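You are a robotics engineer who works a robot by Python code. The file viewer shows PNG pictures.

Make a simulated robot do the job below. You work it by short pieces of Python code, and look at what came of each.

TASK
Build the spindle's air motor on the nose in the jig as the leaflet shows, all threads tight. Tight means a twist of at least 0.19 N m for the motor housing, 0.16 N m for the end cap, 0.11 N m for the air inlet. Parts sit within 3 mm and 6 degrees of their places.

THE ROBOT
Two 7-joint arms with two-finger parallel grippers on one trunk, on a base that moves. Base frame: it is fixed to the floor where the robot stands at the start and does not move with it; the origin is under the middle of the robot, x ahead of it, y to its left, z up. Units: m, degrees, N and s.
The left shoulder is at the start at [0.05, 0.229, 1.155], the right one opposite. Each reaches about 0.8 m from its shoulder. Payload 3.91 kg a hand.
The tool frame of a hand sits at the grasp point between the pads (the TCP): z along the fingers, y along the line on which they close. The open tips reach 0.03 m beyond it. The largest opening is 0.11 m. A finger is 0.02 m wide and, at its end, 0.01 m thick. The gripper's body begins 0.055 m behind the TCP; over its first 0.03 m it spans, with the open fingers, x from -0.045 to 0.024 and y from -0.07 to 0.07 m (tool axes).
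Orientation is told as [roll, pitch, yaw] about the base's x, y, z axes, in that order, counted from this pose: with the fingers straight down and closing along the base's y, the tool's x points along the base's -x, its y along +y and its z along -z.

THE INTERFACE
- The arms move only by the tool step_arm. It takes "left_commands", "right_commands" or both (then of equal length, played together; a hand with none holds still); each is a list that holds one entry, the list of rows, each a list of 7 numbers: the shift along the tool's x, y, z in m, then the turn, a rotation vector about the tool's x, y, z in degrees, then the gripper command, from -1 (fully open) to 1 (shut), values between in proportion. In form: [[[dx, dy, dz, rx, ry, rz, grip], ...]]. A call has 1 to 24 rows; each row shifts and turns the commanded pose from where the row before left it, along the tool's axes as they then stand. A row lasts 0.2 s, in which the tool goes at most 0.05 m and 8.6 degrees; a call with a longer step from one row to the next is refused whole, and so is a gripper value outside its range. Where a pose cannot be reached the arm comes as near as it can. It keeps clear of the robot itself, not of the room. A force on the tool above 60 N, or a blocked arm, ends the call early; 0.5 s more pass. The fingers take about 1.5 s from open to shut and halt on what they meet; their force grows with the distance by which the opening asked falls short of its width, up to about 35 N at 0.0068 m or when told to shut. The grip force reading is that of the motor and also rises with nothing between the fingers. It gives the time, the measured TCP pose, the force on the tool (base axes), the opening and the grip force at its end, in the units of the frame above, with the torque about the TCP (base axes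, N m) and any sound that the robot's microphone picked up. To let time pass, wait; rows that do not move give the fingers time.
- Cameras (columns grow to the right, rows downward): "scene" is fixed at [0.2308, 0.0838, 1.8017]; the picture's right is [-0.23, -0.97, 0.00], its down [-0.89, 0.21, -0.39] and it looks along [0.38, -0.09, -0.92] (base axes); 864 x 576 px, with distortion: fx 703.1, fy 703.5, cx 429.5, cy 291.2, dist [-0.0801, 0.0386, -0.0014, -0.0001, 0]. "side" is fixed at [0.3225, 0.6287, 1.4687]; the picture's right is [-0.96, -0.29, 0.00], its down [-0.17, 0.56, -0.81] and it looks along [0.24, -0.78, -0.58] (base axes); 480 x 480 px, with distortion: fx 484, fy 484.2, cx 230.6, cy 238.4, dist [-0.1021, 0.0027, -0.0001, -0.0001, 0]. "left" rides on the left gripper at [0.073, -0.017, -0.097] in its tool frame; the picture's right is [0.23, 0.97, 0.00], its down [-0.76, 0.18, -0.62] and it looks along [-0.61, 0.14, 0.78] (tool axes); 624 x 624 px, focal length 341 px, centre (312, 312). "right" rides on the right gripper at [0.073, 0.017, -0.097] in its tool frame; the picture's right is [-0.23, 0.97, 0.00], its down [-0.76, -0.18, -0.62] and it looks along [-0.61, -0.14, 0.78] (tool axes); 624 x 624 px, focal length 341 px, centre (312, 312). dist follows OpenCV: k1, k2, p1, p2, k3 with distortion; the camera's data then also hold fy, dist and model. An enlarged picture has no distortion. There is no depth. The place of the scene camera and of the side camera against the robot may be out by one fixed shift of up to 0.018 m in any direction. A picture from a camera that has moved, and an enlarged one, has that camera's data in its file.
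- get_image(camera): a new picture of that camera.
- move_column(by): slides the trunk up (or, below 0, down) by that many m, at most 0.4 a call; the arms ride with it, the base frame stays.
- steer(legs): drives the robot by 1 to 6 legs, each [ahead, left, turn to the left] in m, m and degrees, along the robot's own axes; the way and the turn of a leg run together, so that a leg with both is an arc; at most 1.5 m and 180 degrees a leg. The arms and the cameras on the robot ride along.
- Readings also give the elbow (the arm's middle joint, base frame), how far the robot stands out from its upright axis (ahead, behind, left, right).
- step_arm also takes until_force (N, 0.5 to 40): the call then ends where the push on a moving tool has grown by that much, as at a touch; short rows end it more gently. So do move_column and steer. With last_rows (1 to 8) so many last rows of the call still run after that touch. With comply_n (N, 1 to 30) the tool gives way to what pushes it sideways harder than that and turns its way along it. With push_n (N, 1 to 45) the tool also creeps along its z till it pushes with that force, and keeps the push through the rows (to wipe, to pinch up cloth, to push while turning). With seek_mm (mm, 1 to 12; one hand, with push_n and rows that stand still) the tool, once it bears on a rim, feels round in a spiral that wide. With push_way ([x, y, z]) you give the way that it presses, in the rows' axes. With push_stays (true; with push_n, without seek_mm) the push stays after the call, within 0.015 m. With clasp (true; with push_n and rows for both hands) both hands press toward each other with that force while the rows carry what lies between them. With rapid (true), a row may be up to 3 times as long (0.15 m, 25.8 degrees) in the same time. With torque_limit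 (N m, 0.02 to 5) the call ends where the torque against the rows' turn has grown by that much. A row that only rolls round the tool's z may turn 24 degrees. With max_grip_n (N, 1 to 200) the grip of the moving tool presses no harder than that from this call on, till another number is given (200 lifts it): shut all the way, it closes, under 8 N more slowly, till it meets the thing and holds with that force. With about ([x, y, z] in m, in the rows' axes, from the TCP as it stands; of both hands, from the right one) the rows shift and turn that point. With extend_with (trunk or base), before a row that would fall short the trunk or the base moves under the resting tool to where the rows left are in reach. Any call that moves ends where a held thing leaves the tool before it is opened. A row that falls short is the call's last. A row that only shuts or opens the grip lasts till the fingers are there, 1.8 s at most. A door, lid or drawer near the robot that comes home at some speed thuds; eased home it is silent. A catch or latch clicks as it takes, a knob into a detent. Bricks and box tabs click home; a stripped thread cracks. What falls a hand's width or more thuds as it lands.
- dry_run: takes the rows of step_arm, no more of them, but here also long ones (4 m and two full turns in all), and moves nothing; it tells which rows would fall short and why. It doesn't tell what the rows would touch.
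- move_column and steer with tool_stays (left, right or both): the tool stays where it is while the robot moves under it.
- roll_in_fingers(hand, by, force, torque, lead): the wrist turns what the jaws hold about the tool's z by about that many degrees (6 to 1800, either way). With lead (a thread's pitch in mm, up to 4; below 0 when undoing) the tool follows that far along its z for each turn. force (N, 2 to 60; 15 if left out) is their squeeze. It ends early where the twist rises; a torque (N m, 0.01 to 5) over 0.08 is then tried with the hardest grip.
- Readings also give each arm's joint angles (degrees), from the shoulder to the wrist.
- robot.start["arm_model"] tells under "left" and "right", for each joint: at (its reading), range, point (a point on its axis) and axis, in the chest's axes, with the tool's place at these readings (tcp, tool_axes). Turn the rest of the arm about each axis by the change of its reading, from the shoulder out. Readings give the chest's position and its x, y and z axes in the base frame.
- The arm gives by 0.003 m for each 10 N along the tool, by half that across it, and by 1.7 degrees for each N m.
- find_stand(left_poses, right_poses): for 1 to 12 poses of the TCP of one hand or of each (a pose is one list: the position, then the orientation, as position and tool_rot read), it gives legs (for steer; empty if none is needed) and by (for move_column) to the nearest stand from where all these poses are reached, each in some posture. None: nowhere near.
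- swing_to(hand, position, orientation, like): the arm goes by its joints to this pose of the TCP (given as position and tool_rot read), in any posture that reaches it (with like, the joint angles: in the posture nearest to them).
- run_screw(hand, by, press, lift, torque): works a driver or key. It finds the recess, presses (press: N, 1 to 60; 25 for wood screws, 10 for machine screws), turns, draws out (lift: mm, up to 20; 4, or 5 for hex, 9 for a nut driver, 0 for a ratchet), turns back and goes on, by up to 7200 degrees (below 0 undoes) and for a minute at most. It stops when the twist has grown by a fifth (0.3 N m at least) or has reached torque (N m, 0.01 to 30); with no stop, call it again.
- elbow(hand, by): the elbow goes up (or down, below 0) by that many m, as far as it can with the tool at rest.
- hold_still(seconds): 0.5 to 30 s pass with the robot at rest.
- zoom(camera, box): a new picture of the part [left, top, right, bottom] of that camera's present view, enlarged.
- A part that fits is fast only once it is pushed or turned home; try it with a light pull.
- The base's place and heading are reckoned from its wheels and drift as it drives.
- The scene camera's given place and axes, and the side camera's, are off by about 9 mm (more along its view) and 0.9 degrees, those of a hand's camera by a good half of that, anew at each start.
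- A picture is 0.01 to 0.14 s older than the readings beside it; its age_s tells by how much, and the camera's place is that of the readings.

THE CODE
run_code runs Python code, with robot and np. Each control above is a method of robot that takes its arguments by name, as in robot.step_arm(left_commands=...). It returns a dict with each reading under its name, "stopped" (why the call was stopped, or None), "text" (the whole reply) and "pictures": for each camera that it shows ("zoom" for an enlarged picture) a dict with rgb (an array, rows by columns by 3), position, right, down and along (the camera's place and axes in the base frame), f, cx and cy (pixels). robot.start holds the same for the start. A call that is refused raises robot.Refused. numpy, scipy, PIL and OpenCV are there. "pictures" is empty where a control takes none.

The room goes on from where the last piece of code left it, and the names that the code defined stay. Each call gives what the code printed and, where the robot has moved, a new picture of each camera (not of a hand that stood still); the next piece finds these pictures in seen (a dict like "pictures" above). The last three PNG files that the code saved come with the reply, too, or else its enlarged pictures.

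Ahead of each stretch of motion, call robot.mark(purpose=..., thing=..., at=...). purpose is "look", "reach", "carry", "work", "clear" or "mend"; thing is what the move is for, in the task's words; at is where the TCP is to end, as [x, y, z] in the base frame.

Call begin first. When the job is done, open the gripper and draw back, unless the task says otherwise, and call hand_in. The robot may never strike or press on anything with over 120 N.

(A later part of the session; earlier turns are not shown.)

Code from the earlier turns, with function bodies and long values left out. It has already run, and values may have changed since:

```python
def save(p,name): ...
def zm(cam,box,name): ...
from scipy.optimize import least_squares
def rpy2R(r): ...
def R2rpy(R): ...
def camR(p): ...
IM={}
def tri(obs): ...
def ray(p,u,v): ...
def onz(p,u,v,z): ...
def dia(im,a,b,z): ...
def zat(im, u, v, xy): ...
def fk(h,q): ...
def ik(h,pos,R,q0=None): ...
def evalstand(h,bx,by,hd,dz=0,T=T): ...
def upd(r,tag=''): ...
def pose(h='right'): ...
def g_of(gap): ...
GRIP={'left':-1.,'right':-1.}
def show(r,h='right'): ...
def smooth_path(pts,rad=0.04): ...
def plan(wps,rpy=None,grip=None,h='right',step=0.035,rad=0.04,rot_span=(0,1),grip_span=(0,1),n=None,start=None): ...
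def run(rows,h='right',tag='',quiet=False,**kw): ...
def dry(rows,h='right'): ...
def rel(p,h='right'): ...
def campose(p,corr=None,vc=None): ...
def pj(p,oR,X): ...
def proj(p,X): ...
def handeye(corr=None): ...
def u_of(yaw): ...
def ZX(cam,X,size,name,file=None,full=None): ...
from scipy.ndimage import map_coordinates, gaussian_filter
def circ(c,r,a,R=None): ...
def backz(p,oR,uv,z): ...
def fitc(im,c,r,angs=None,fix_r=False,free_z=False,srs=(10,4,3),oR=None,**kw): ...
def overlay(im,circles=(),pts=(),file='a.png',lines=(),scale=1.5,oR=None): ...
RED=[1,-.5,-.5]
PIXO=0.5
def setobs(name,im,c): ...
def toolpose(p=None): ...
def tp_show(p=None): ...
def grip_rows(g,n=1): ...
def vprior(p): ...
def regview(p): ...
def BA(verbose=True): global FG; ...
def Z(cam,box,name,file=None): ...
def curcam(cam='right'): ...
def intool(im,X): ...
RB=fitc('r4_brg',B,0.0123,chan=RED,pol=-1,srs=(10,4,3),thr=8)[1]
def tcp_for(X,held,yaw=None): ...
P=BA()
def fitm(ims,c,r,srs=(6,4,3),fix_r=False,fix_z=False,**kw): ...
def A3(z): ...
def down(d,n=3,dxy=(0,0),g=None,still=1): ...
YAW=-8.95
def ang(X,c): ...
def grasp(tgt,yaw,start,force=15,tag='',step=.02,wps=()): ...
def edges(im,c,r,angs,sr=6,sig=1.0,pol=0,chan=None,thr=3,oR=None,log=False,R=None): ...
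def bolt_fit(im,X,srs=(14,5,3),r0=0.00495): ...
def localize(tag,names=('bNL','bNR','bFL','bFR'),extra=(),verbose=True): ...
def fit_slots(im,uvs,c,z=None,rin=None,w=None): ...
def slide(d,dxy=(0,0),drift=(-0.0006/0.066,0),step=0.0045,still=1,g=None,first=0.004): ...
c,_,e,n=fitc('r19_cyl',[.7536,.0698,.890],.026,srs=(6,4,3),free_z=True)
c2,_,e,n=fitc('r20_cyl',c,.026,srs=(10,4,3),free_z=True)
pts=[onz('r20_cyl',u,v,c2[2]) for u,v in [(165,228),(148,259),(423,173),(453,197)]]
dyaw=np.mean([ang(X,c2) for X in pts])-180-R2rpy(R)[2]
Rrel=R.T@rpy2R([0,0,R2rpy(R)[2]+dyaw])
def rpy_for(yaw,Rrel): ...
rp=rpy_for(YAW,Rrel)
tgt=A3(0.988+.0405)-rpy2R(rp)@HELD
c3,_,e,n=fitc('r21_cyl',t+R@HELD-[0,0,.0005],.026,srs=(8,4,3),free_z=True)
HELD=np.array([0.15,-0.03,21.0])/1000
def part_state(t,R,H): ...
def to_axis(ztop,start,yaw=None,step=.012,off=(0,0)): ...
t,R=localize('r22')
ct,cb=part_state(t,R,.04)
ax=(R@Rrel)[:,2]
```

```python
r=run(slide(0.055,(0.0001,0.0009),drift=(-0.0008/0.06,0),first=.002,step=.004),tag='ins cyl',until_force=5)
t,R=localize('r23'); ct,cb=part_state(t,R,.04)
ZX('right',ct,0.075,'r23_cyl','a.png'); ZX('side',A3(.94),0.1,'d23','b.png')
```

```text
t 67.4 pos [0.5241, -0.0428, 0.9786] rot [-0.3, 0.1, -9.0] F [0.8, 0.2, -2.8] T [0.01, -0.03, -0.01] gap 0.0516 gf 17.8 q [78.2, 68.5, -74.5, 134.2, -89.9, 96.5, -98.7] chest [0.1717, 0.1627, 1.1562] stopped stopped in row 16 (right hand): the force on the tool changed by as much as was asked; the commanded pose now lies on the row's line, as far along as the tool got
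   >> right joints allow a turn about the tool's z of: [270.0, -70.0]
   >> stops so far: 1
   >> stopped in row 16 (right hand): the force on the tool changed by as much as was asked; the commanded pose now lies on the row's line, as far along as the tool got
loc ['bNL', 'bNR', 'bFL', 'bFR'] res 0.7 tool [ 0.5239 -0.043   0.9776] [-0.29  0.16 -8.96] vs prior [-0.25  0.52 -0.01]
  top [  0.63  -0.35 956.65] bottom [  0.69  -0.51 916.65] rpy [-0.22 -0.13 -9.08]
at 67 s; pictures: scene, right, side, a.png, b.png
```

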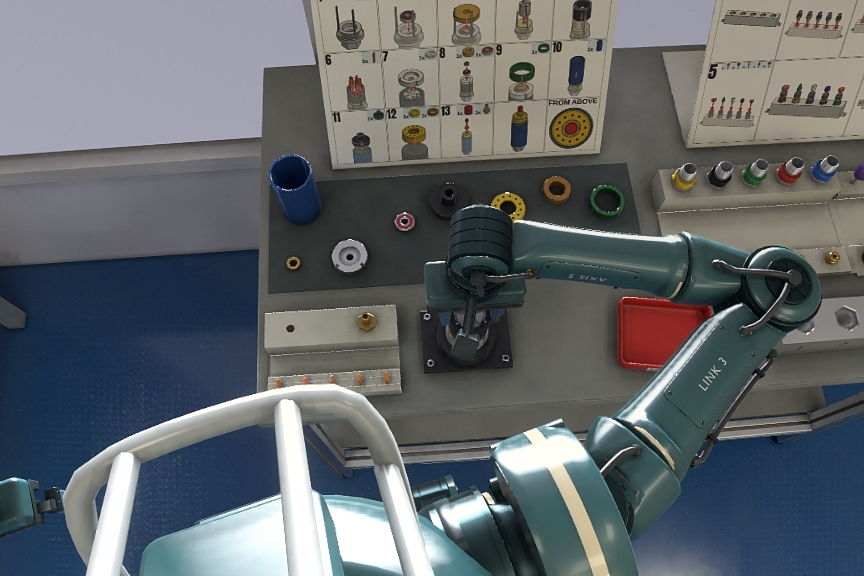

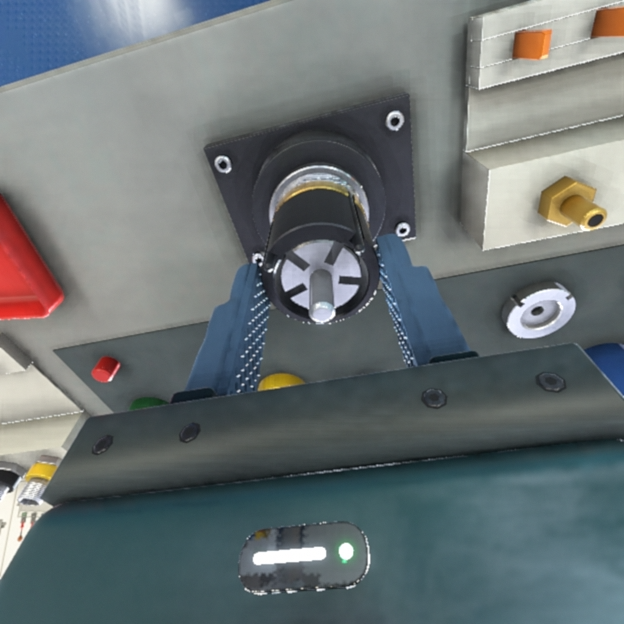

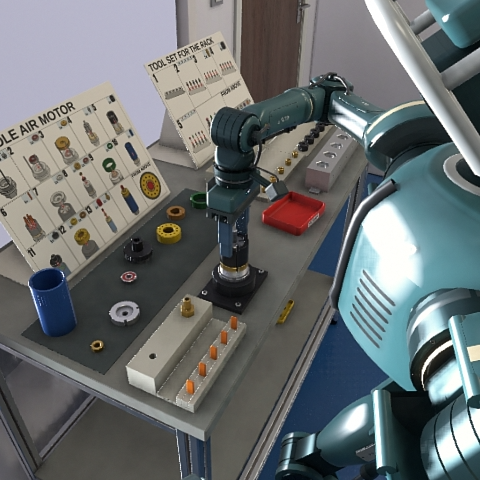

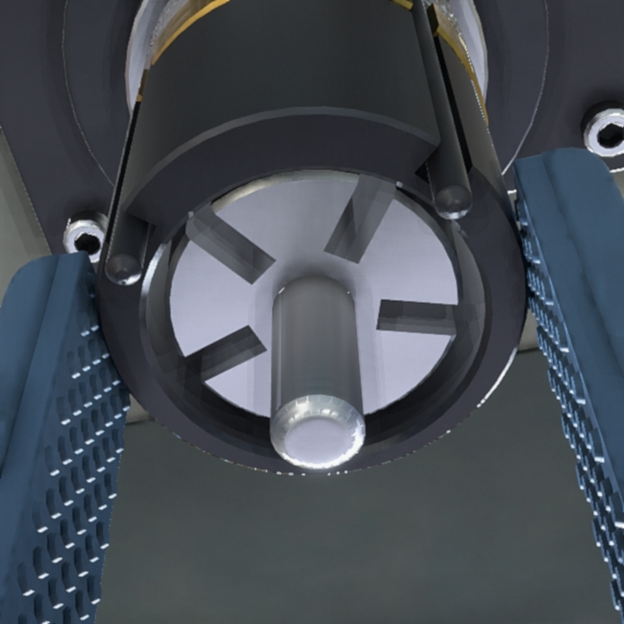

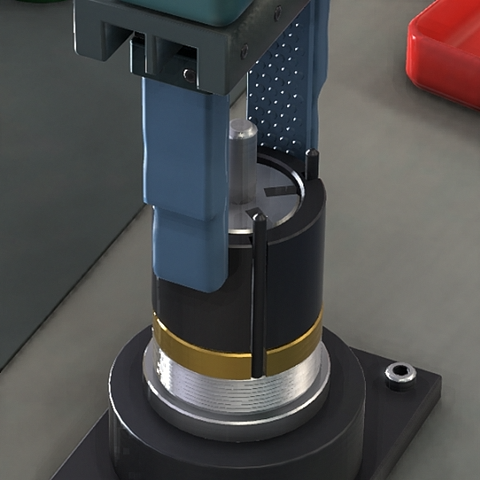

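```python
fs=fit_slots('r23_cyl',[(276,261),(251,284),(323,252),(358,263),(380,299),(376,329),(248,324),(267,350)],A3(.9562),rin=.00789,w=.00435); print(fs)
def vloc(X,c):
    u=u_of(YAW); return (np.array([u@(X-c),np.array([-u[1],u[0],0])@(X-c)])*1000).round(2)
c=P['V1']
print('top',[vloc(onz('r15_V1',u,v,.893),c) for u,v in [(288,266),(316,259),(333,370),(306,376)]])
print('sh',[vloc(onz('r15_V1',u,v,.8905),c) for u,v in [(274,249),(322,236),(347,383),(301,398)]])
print('slot',[vloc(onz('r15_V1',u,v,.868),c) for u,v in [(268,244),(320,230)]])
c=P['V4']
print('top',[vloc(onz('r15_V4',u,v,.893),c) for u,v in [(220,284),(252,274),(301,368),(273,377)]])
print('sh',[vloc(onz('r15_V4',u,v,.8905),c) for u,v in [(216,269),(261,258),(315,380),(278,393)]])
print('slot',[vloc(onz('r15_V4',u,v,.868),c) for u,v in [(368,218),(425,343),(320,232)]])
for n in ['V1','V2','V3','V4','V5']: print(n,vloc(P[n],P['V3']))
save(IM['r15_V5'],'a.png')
```

```text
(array([ 0.5239, -0.0431,  0.9557]), np.float64(63.00381949743107), np.float64(0.0079), np.float64(0.00435), np.float64(1.1))
top [array([-3.56, -1.37]), array([-3.48,  0.95]), array([3.95, 0.78]), array([ 3.84, -1.51])]
sh [array([-4.87, -2.23]), array([-4.8 ,  1.78]), array([5.2 , 1.78]), array([ 5.33, -2.24])]
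slot [array([-5.34, -2.69]), array([-5.24,  2.11])]
top [array([-3.98, -1.98]), array([-4.02,  1.21]), array([3.52, 1.4 ]), array([ 3.59, -1.47])]
sh [array([-5.07, -2.95]), array([-4.92,  1.45]), array([4.78, 0.88]), array([ 4.96, -3.02])]
slot [array([-5.54,  2.47]), array([5.36, 2.4 ]), array([-5.55, -2.72])]
V1 [-0.19 72.29]
V2 [-0.22 36.05]
V3 [0. 0.]
V4 [ -0.02 -36.08]
V5 [ -0.22 -72.22]
at 67 s; pictures: a.png
```

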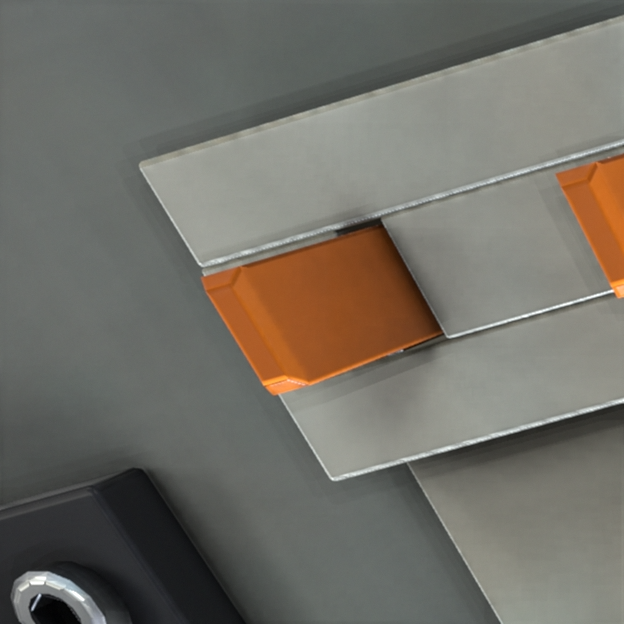

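```python
R_=pose()[1]; v=R_.T@np.array([-0.0008,0.0004,0])
robot.mark(purpose='clear',thing='black cylinder',at=t.tolist())
r=run([[*map(float,v),0,0,0,1.]]+grip_rows(1,1)+grip_rows(g_of(0.060)),tag='rel cyl',quiet=True)
def reach_vane(name,d,start,lift,yaw=None):
    tgt=P[name]+d*u_of(YAW); tgt[2]=0.9125
    robot.mark(purpose='reach',thing='vane',at=tgt.tolist())
    wps=[start[0]+lift,tgt+[0,-.004,.075],tgt]
    rows=plan(wps,rpy=[0,0,YAW],grip=g_of(0.016),start=start,step=.022,rad=.035,grip_span=(.25,.6),rot_span=(.15,.75))+grip_rows(g_of(0.016))
    t_=robot.dry_run(right_commands=[rows])['text']
    if 'every row' not in t_: print(t_); return None
    return run(rows,tag='at '+name)
r=reach_vane('V5',.0035,toolpose(),[0,0,.065]); t,R=localize('r24')
ZX('right',P['V5']-[0,0,.01],0.045,'r24_v','a.png'); ZX('side',P['V5'],0.06,'d24','b.png'); ZX('scene',A3(.955),0.07,'s24','c.png')
```

```text
t 71.5 pos [0.4895, 0.0764, 0.9119] rot [-0.3, -0.1, -9.1] F [0.7, 0.4, 0.3] T [0.02, -0.04, -0.01] gap 0.0156 gf 0.0 q [73.6, 42.7, -85.3, 133.2, -103.3, 93.7, -74.1] chest [0.1728, 0.1645, 1.1546] stopped None
   >> right joints allow a turn about the tool's z of: [250.0, -100.0]
   >> stops so far: 1
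  skip bFL 53.22 0.0 2
  skip bFR 16.98 0.049 9
loc ['bNL', 'bNR'] res 0.1 tool [0.4892 0.077  0.9108] [-0.25 -0.07 -9.08] vs prior [-0.15  0.04 -0.54]
at 72 s; pictures: scene, right, side, a.png, b.png, c.png
```

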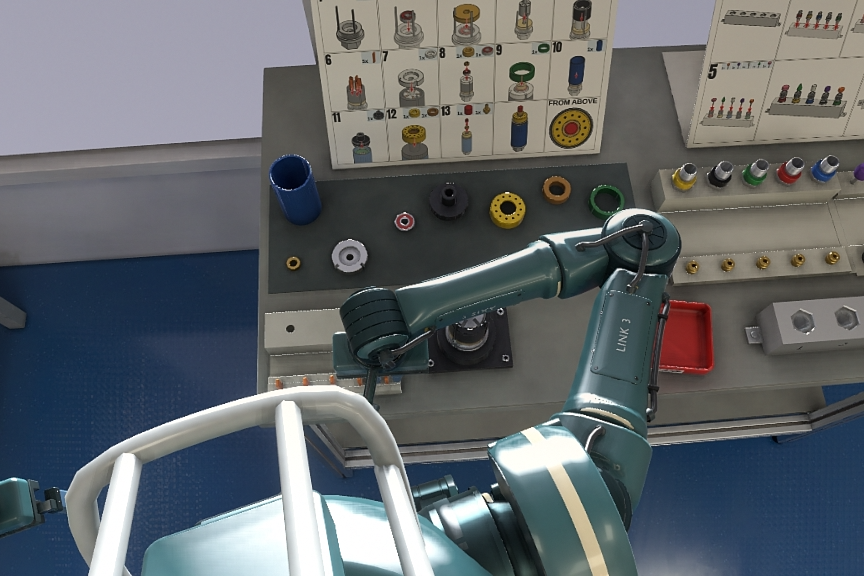

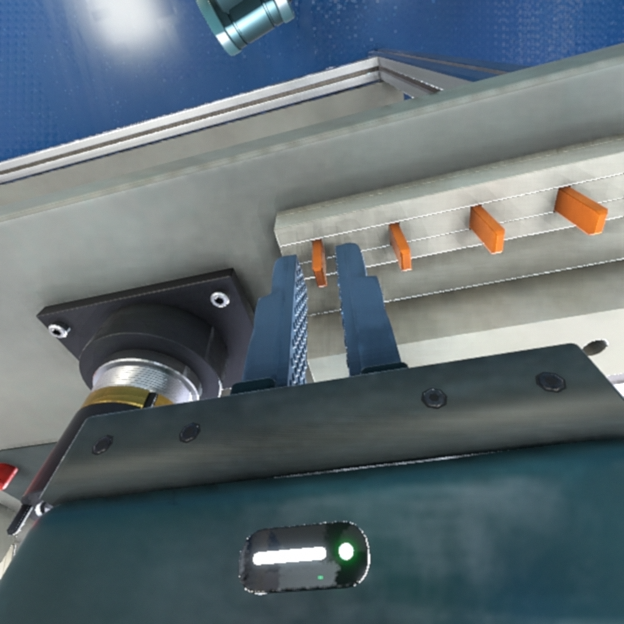

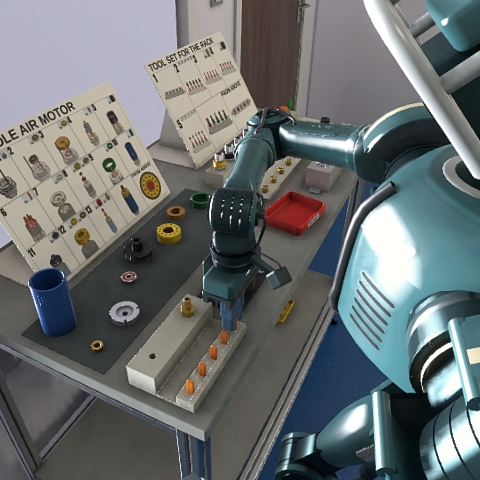

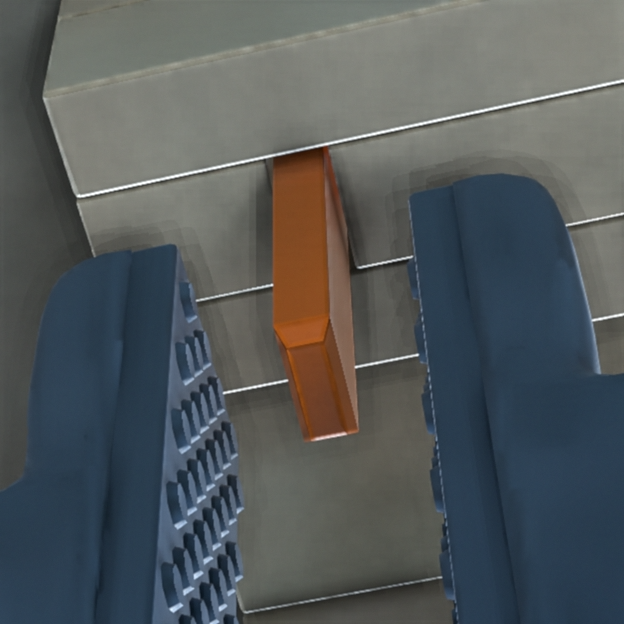

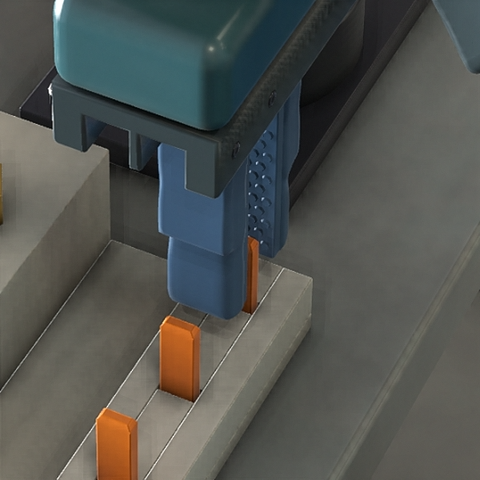

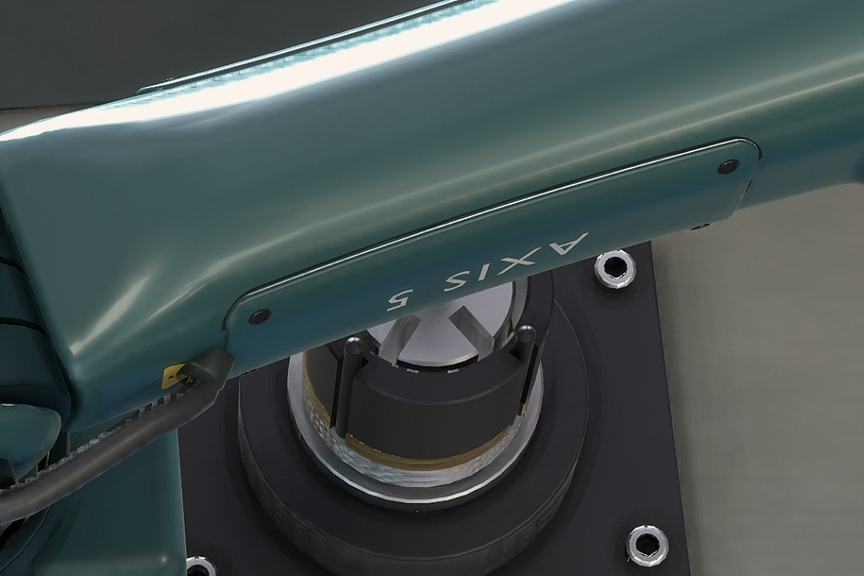

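```python
VL=.0395
def vane_lines(c,Rv):
    "c: centre of the top face; Rv: like the tool's axes (z down the vane)"
    f=lambda x,y,z:c+Rv@np.array([x,y,z])
    ring=lambda a,b,z:[f(a,b,z),f(a,-b,z),f(-a,-b,z),f(-a,b,z),f(a,b,z)]
    return [ring(.00375,.0012,0),ring(.005,.002,.0015),ring(.005,.002,VL-.0015),ring(.00375,.0012,VL)]+[[f(a,b,.0015),f(a,b,VL-.0015)] for a in(.005,-.005) for b in(.002,-.002)]
print('before',intool('r24',P['V5']))
overlay('r24_v',lines=vane_lines(P['V5'],rpy2R([0,0,YAW])),file='a.png')
r=run(grip_rows(g_of(0.007))+grip_rows(1),tag='close V5',max_grip_n=15); t,R=localize('r25',names=('bNL','bNR'))
print('after',intool('r25',P['V5']))
ZX('right',P['V5']-[0,0,.01],0.045,'r25_v'); ZX('side',P['V5'],0.06,'d25')
overlay('r25_v',lines=vane_lines(P['V5'],rpy2R([0,0,YAW])),file='b.png'); overlay('d25',lines=vane_lines(P['V5'],rpy2R([0,0,YAW])),file='c.png',scale=2)
```

```text
before [ 2.97  0.   17.81]
t 72.7 pos [0.4894, 0.0766, 0.9118] rot [-0.3, -0.1, -9.1] F [0.2, 0.4, -0.4] T [-0.02, -0.02, 0.04] gap 0.0034 gf 12.7 q [73.5, 42.7, -85.3, 133.2, -103.3, 93.7, -74.1] chest [0.1728, 0.1645, 1.1546] stopped None
   >> right joints allow a turn about the tool's z of: [250.0, -100.0]
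   >> stops so far: 1
loc ['bNL', 'bNR'] res 0.1 tool [0.4892 0.0772 0.9107] [-0.23 -0.07 -9.09] vs prior [-0.13  0.06 -0.58]
after [ 2.91 -0.18 17.66]
at 73 s; pictures: scene, right, side, a.png, b.png, c.png
```

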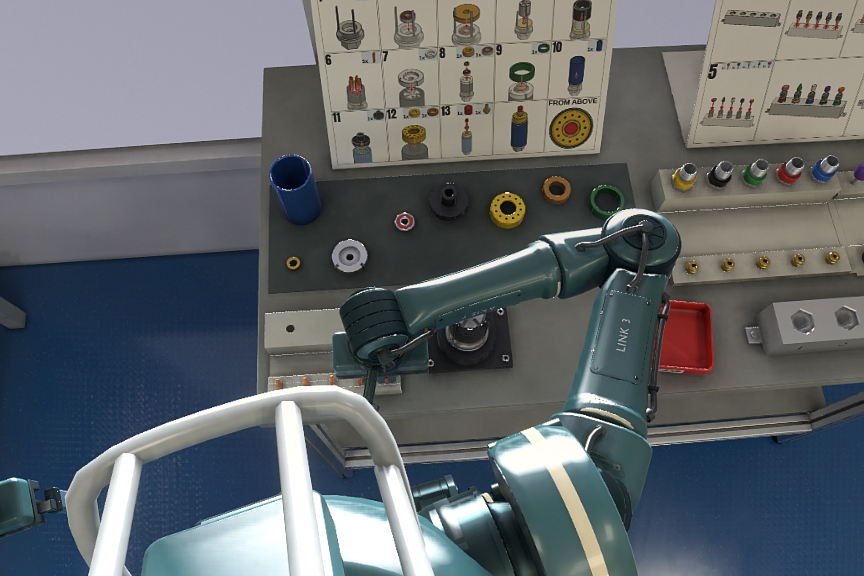

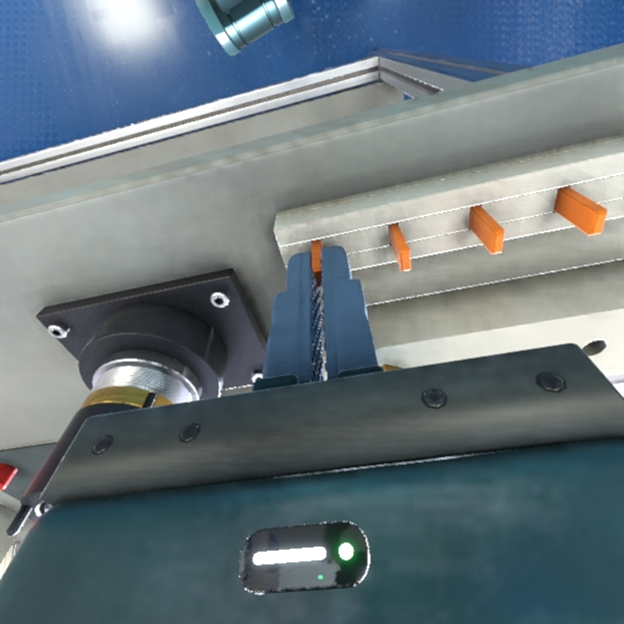

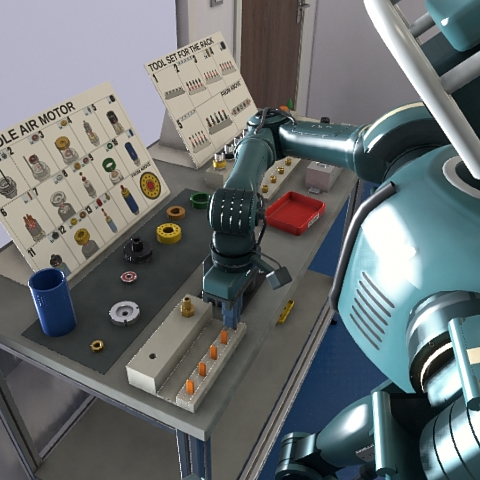

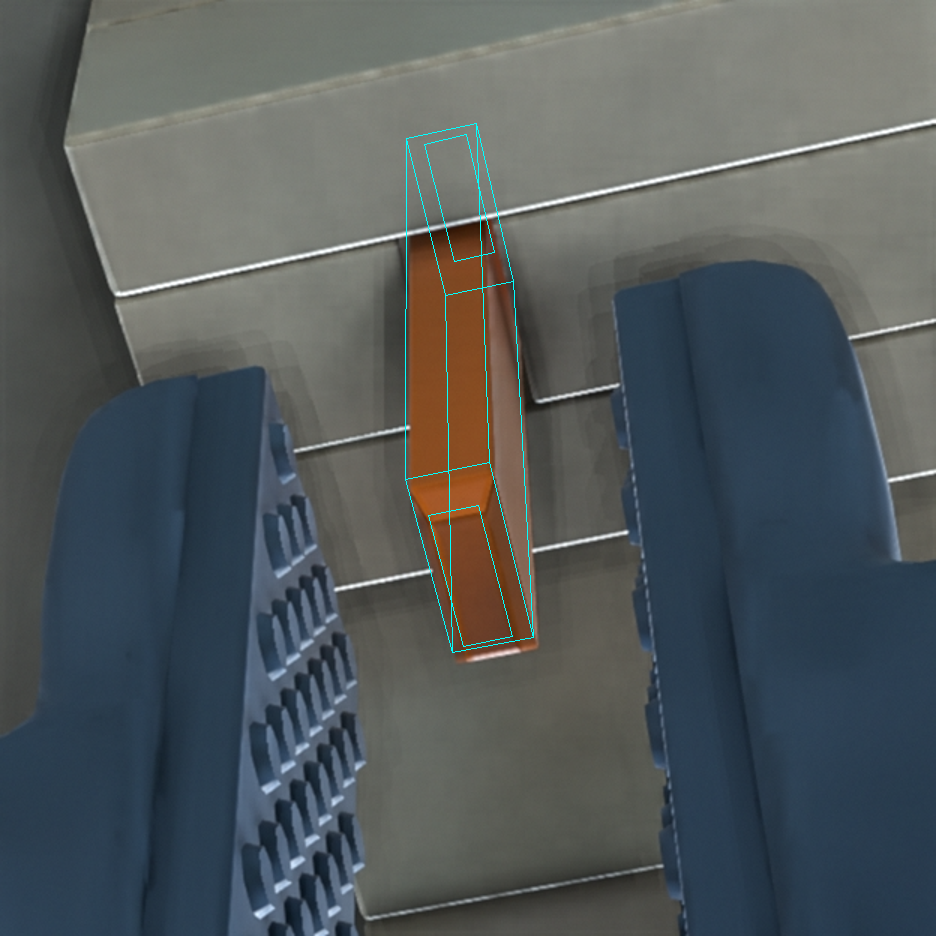

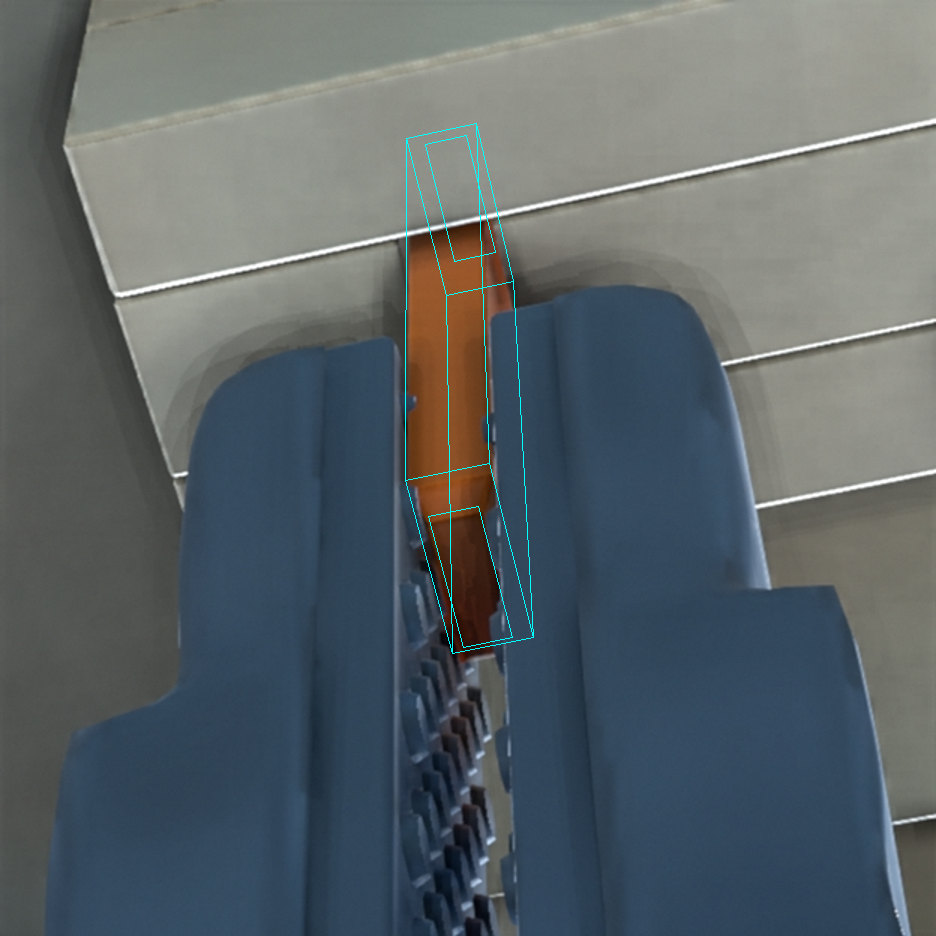

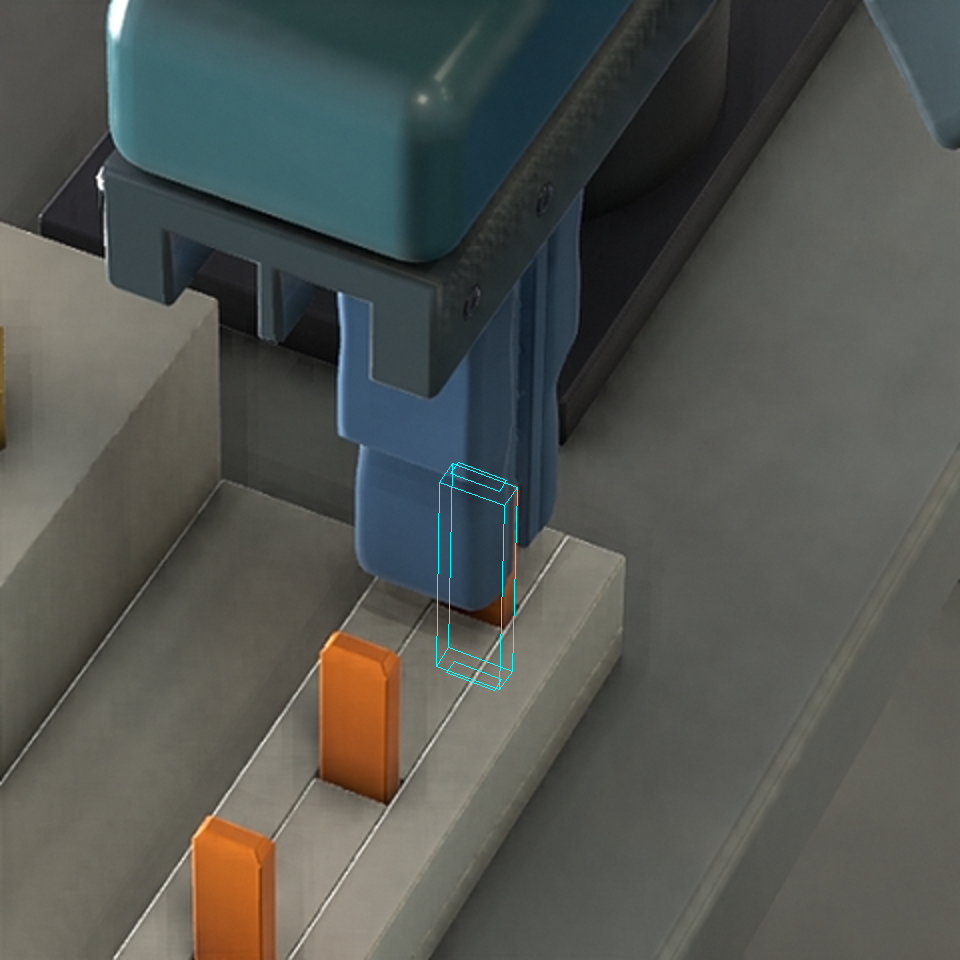

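```python
HELD=np.array([2.7,0.0,17.4])/1000; Rrel=np.eye(3)
ROT={'c':np.array([.5234,-.0429,.9558]),'th':63.0}
def slot_pos(a,rv=.0134): 
    k=np.round((a-ROT['th'])/72); a=ROT['th']+72*k
    return ROT['c']+rv*u_of(a),a
def vane_target(a,near,h,rv=.0134):
    "TCP and rpy so that the vane's lower end is h above the slot"
    X,a=slot_pos(a,rv); yaw=(a if near else a-180); yaw=(yaw+230)%360-230
    Rt=rpy2R([0,0,yaw])@Rrel.T; return X+[0,0,h]-Rt@(HELD+Rrel@[0,0,VL]),R2rpy(Rt)
def carry_vane(a,near,start,tag):
    tgt,rp=vane_target(a,near,.006)
    robot.mark(purpose='carry',thing='vane into its rotor slot',at=(tgt-[0,0,.026]).tolist())
    top=tgt[2]+.028; t0=start[0]
    rows=plan([[t0[0],t0[1],t0[2]+.03],[t0[0]+.003,t0[1]-.008,top],[tgt[0],tgt[1],top+.002],tgt],rpy=rp,start=start,step=.018,rad=.035,rot_span=(.12,.88))+grip_rows(1)
    rows=rows[:24]
    t_=robot.dry_run(right_commands=[rows])['text']
    if 'every row' not in t_: print(t_); return None
    return run(rows,tag=tag)
r=carry_vane(351,True,(t,R),'hover V5'); t,R=localize('r26')
ZX('right',A3(.958),0.06,'r26_v','a.png'); ZX('side',A3(.965),0.06,'d26')
def slot_lines():
    L=[]
    for k in range(5):
        u=u_of(ROT['th']+72*k); w=np.array([-u[1],u[0],0])*.002175; c=ROT['c']; L.append([c+u*.0175+w,c+u*.00789+w,c+u*.00789-w,c+u*.0175-w])
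    return L
overlay('r26_v',lines=vane_lines(t+R@HELD,R@Rrel)+slot_lines(),file='b.png'); overlay('d26',lines=vane_lines(t+R@HELD,R@Rrel)+slot_lines(),file='c.png',scale=2.4)
```

```text
t 76.5 pos [0.5408, -0.046, 1.0191] rot [-0.1, 0.2, -9.1] F [0.4, 0.8, 0.2] T [0.01, 0.01, 0.01] gap 0.0033 gf 14.7 q [85.4, 67.0, -73.4, 129.7, -83.2, 100.8, -100.7] chest [0.1721, 0.1619, 1.1568] stopped None
   >> right joints allow a turn about the tool's z of: [270.0, -70.0]
   >> stops so far: 1
loc ['bNL', 'bNR', 'bFL', 'bFR'] res 0.5 tool [ 0.5404 -0.0454  1.0191] [-0.11  0.24 -9.07] vs prior [-0.46  0.38  0.48]
at 77 s; pictures: scene, right, side, a.png, b.png, c.png
```

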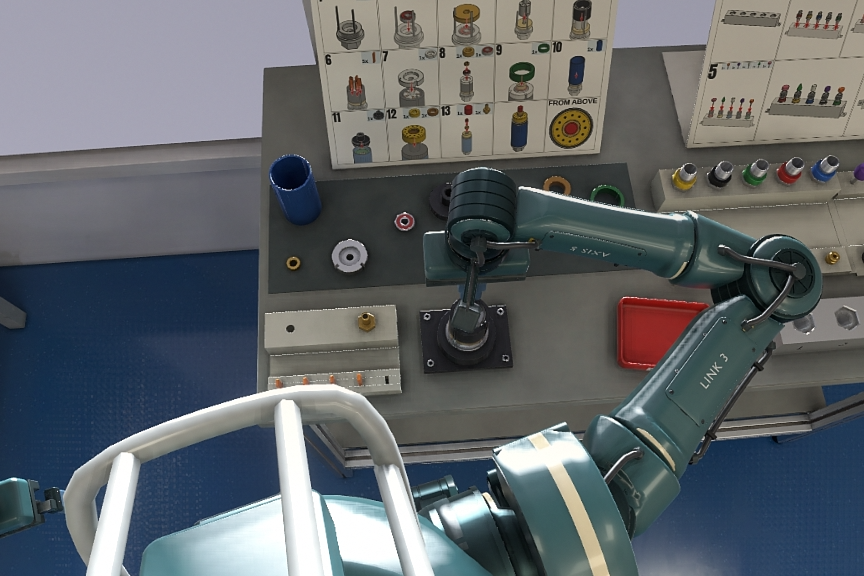

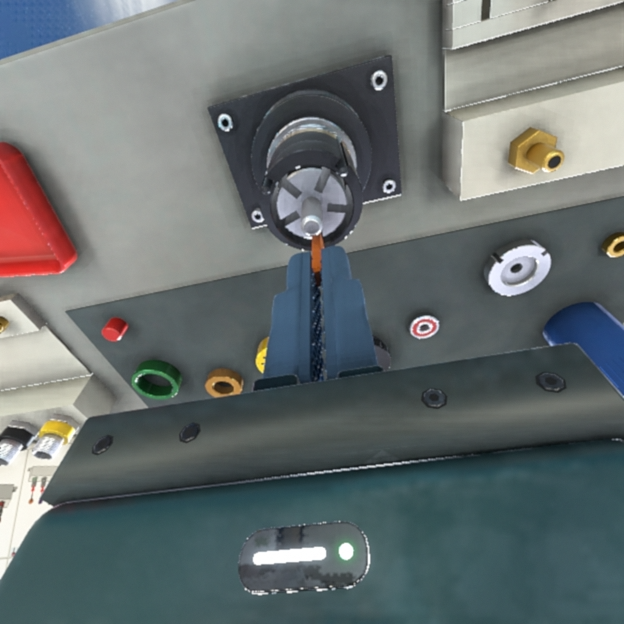

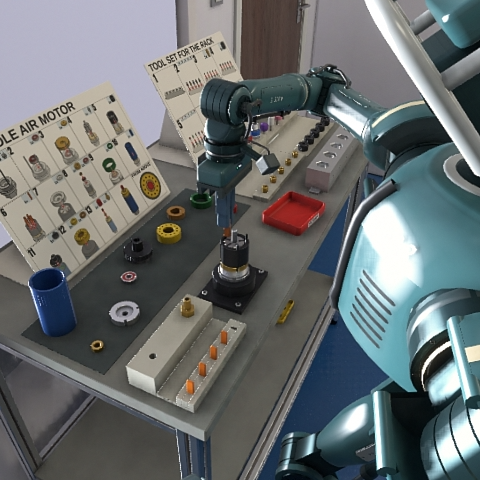

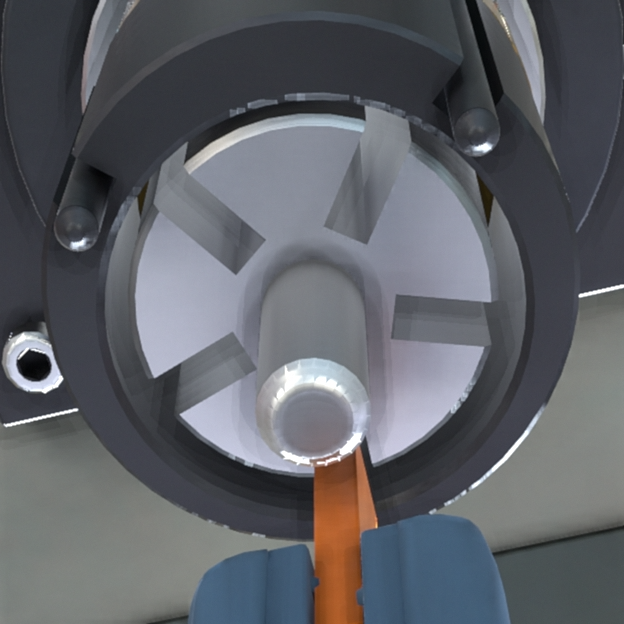

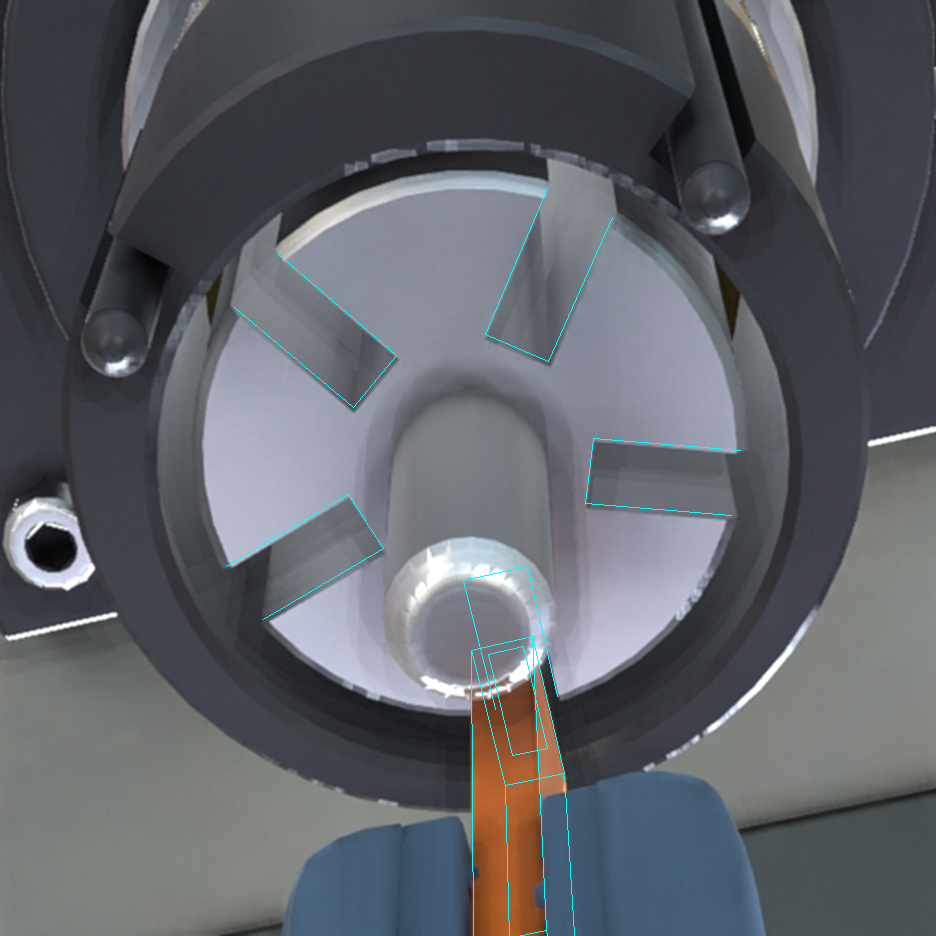

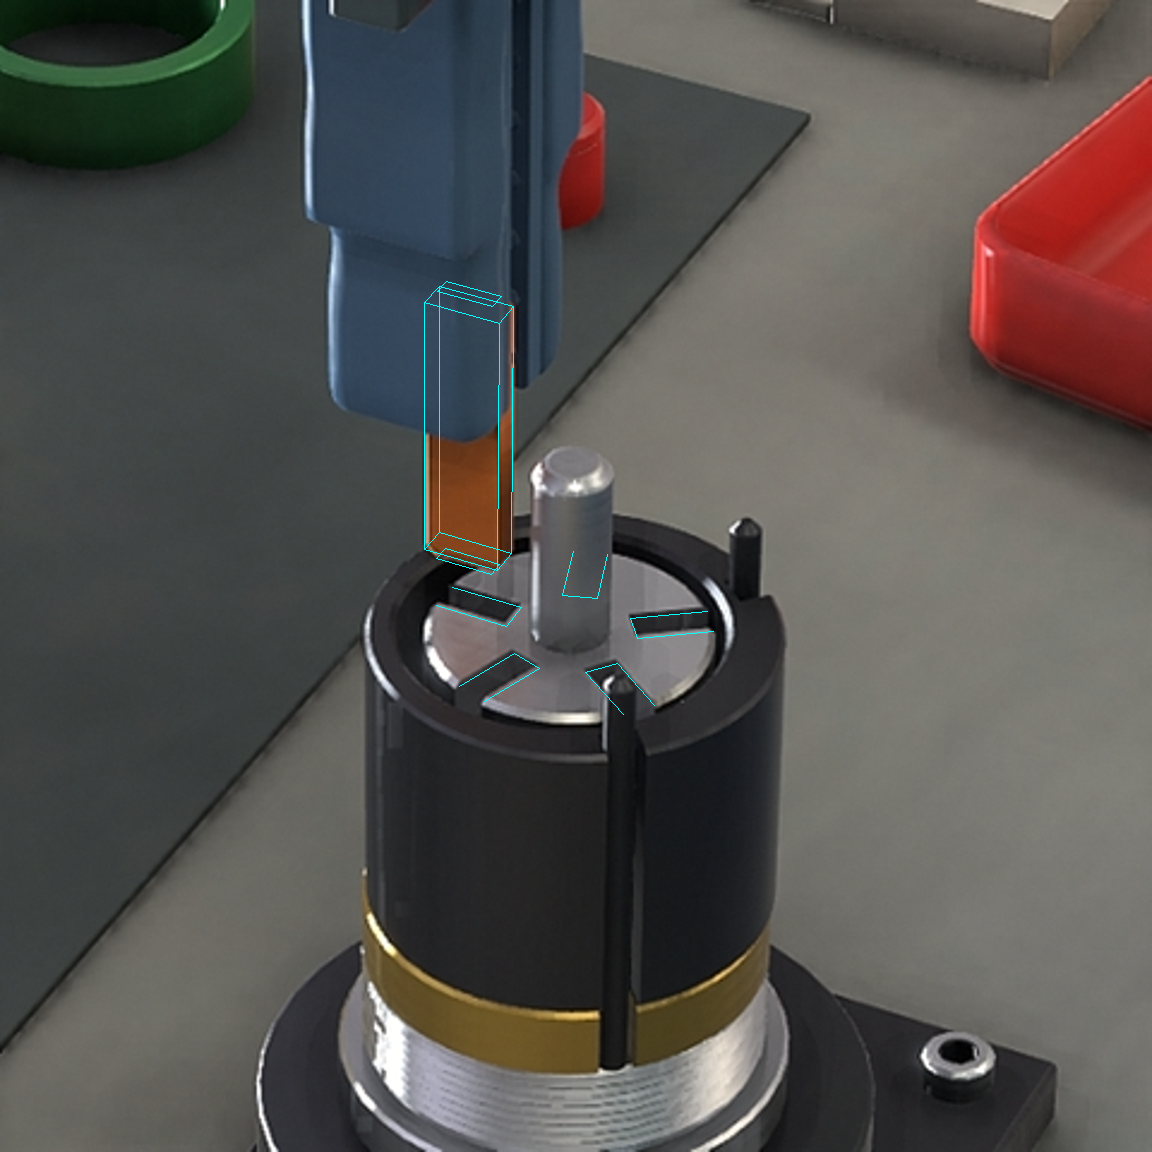

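```python
def seg_edges(im,A,B,n=12,sr=5,thr=2.5,pol=0):
    "edge points across the segment A-B (world)"
    p=IM[im]; oR=campose(p); key='_g10'
    if key not in p: p[key]=gaussian_filter(p['rgb'].astype(np.float32),(1,1,0))
    G=p[key]; X=A+(B-A)*np.linspace(0,1,n)[:,None]; uv=pj(p,oR,X); d=uv[-1]-uv[0]; d/=np.linalg.norm(d); nn=np.array([d[1],-d[0]]); s=np.arange(-sr,sr+.01,.25); out=[]
    for x in uv:
        pts=x+s[:,None]*nn
        if pts.min()<1 or pts.max()>G.shape[0]-2: continue
        pr=np.stack([map_coordinates(G[...,k],[pts[:,1]-PIXO,pts[:,0]-PIXO],order=1) for k in range(3)],1); g=np.linalg.norm(pr[4:]-pr[:-4],axis=1)/1.73; i=int(np.argmax(g))
        if g[i]<thr or i in(0,len(g)-1): continue
        lo,hi=max(i-4,0),min(i+5,len(g)); w=np.clip(g[lo:hi]-.6*g[i],0,None); out.append(x+nn*(w@s[2:-2][lo:hi])/w.sum())
    return np.array(out).reshape(-1,2)
def fit_rotor(im,slots,srs=(12,5,3),update=True):
    c=ROT['c'].copy(); th=ROT['th']; p=IM[im]; oR=campose(p)
    for sr in srs:
        E=[]
        for a in slots:
            k=np.round((a-th)/72); u=u_of(th+72*k); w=np.array([-u[1],u[0],0])
            for sg in(1,-1): E.append((k,'t',sg*.002175,backz(p,oR,seg_edges(im,c+u*.009+w*sg*.002175,c+u*.0165+w*sg*.002175,12,sr),c[2])))
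            E.append((k,'r',.00789,backz(p,oR,seg_edges(im,c+u*.00789+w*.0014,c+u*.00789-w*.0014,8,sr),c[2])))
        def res(x):
            r=[]
            for k,ty,off,X in E:
                u=u_of(x[2]*1000+72*k); w=np.array([-u[1],u[0],0]); r.append(((X-[x[0],x[1],0])@(w if ty=='t' else u)-off)*1000)
            return np.concatenate(r)
        s=least_squares(res,[c[0],c[1],th/1000],x_scale=.001,loss='cauchy',f_scale=.08); c[:2]=s.x[:2]; th=s.x[2]*1000
    print('rotor',((c-A3(0))*1000).round(2),round(th,2),'err',np.median(abs(s.fun)).round(3),len(s.fun))
    if update: ROT['c']=c; ROT['th']=th
def vane_err(a,t,R,rv=.0134):
    X,a=slot_pos(a,rv); b=t+R@(HELD+Rrel@[0,0,VL]); u=u_of(a); d=b-X
    print('vane end: radial %.2f tang %.2f height %.2f'%(d@u*1000,d@[-u[1],u[0],0]*1000,d[2]*1000),'rpy',R2rpy(R@Rrel).round(2),'slot',round(a,2),'tips',round(t[2]-.03,4)); return d
fit_rotor('r26_v',[63,135,207,279]); d=vane_err(351,t,R,.0137)
r=run(slide(t[2]-.03-.9585,-d[:2],drift=(-0.0008/0.06,0),first=.002,step=.003),tag='ins V5',until_force=3)
t,R=localize('r27'); vane_err(351,t,R); ZX('side',A3(.965),0.06,'d27','a.png')
```

```text
rotor [  0.68  -0.18 955.8 ] 63.01 err 0.067 126
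vane end: radial 0.26 tang 0.07 height 6.45 rpy [-0.11  0.24 -9.07] slot 351.01 tips 0.9891
t 79.1 pos [0.5397, -0.047, 0.9899] rot [-0.1, 0.2, -9.1] F [-0.6, 0.6, -0.1] T [0.01, -0.01, -0.02] gap 0.0033 gf 15.0 q [81.4, 67.8, -75.5, 130.5, -88.1, 97.1, -101.3] chest [0.1722, 0.1619, 1.1568] stopped None
   >> right joints allow a turn about the tool's z of: [270.0, -70.0]
   >> stops so far: 1
  skip bFR 4.92 0.035 32
loc ['bNL', 'bNR', 'bFL'] res 0.3 tool [ 0.5406 -0.046   0.9887] [-0.04  0.2  -9.08] vs prior [ 0.24  0.15 -0.92]
vane end: radial 0.85 tang -0.40 height -23.95 rpy [-0.04  0.2  -9.08] slot 351.01 tips 0.9587
at 79 s; pictures: scene, right, side, a.png
```

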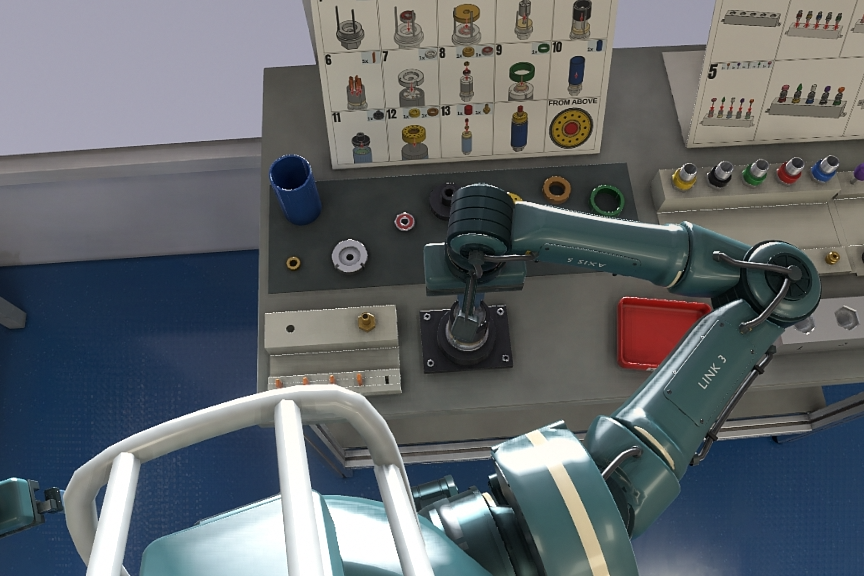

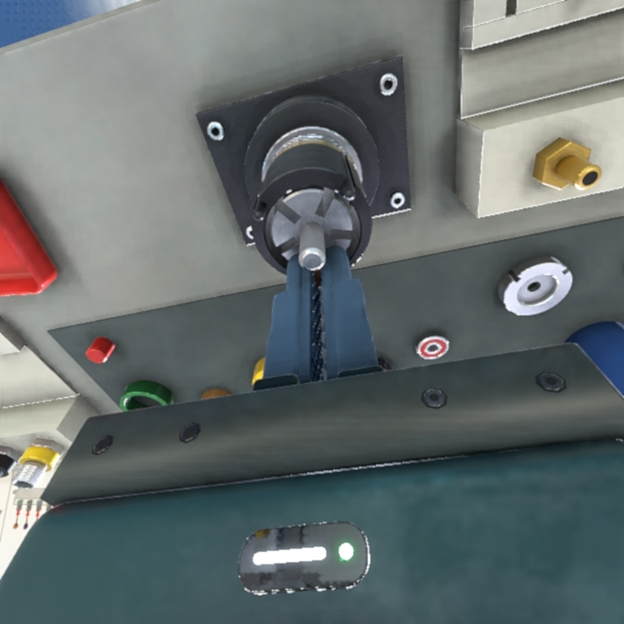

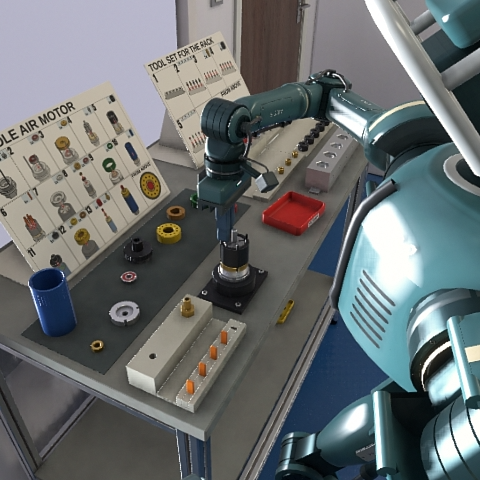

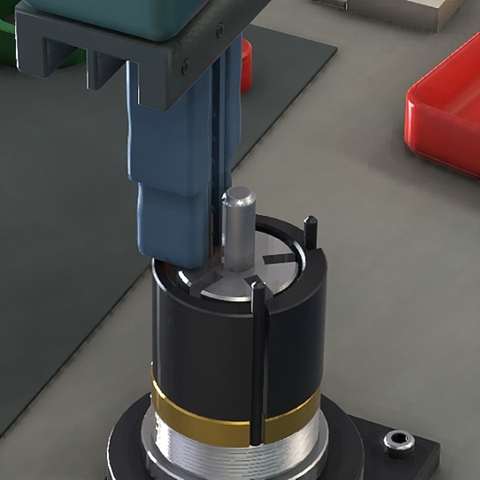

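```python
robot.mark(purpose='clear',thing='vane',at=t.tolist())
r=run(grip_rows(g_of(0.010)),tag='rel V5',quiet=True); ZX('side',A3(.965),0.06,'d27b','a.png')
def reach_vane(name,d,start,lift):
    tgt=P[name]+d*u_of(YAW); tgt[2]=0.9145
    robot.mark(purpose='reach',thing='vane',at=tgt.tolist())
    wps=[start[0]+lift,tgt+[0,-.004,.095],tgt]
    rows=plan(wps,rpy=[0,0,YAW],grip=g_of(0.016),start=start,step=.022,rad=.035,grip_span=(.25,.6),rot_span=(.13,.8))
    rows=(rows+grip_rows(g_of(0.016)))[:24]
    t_=robot.dry_run(right_commands=[rows])['text']
    if 'every row' not in t_: print(t_); return None
    return run(rows,tag='at '+name)
r=reach_vane('V4',.0038,(t,R),[0,0,.052]); t,R=localize('r28',names=('bNL','bNR'))
ZX('right',P['V4']-[0,0,.01],0.045,'r28_v'); print(intool('r28',P['V4']))
overlay('r28_v',lines=vane_lines(P['V4'],rpy2R([0,0,YAW])),file='b.png')
```

```text
t 83.1 pos [0.4944, 0.1125, 0.9138] rot [0.0, 0.1, -8.6] F [0.3, 0.4, -0.2] T [-0.02, -0.01, -0.01] gap 0.0151 gf 0.0 q [76.7, 35.3, -88.3, 128.1, -102.2, 91.9, -71.7] chest [0.1711, 0.1632, 1.158] stopped None
   >> right joints allow a turn about the tool's z of: [250.0, -100.0]
   >> stops so far: 1
loc ['bNL'] res 0.1 tool [0.4951 0.1122 0.9134] [ 0.02  0.11 -8.6 ] vs prior [-0.07  0.27 -0.25]
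[ 3.1   0.38 20.37]
at 83 s; pictures: scene, right, side, a.png, b.png
```

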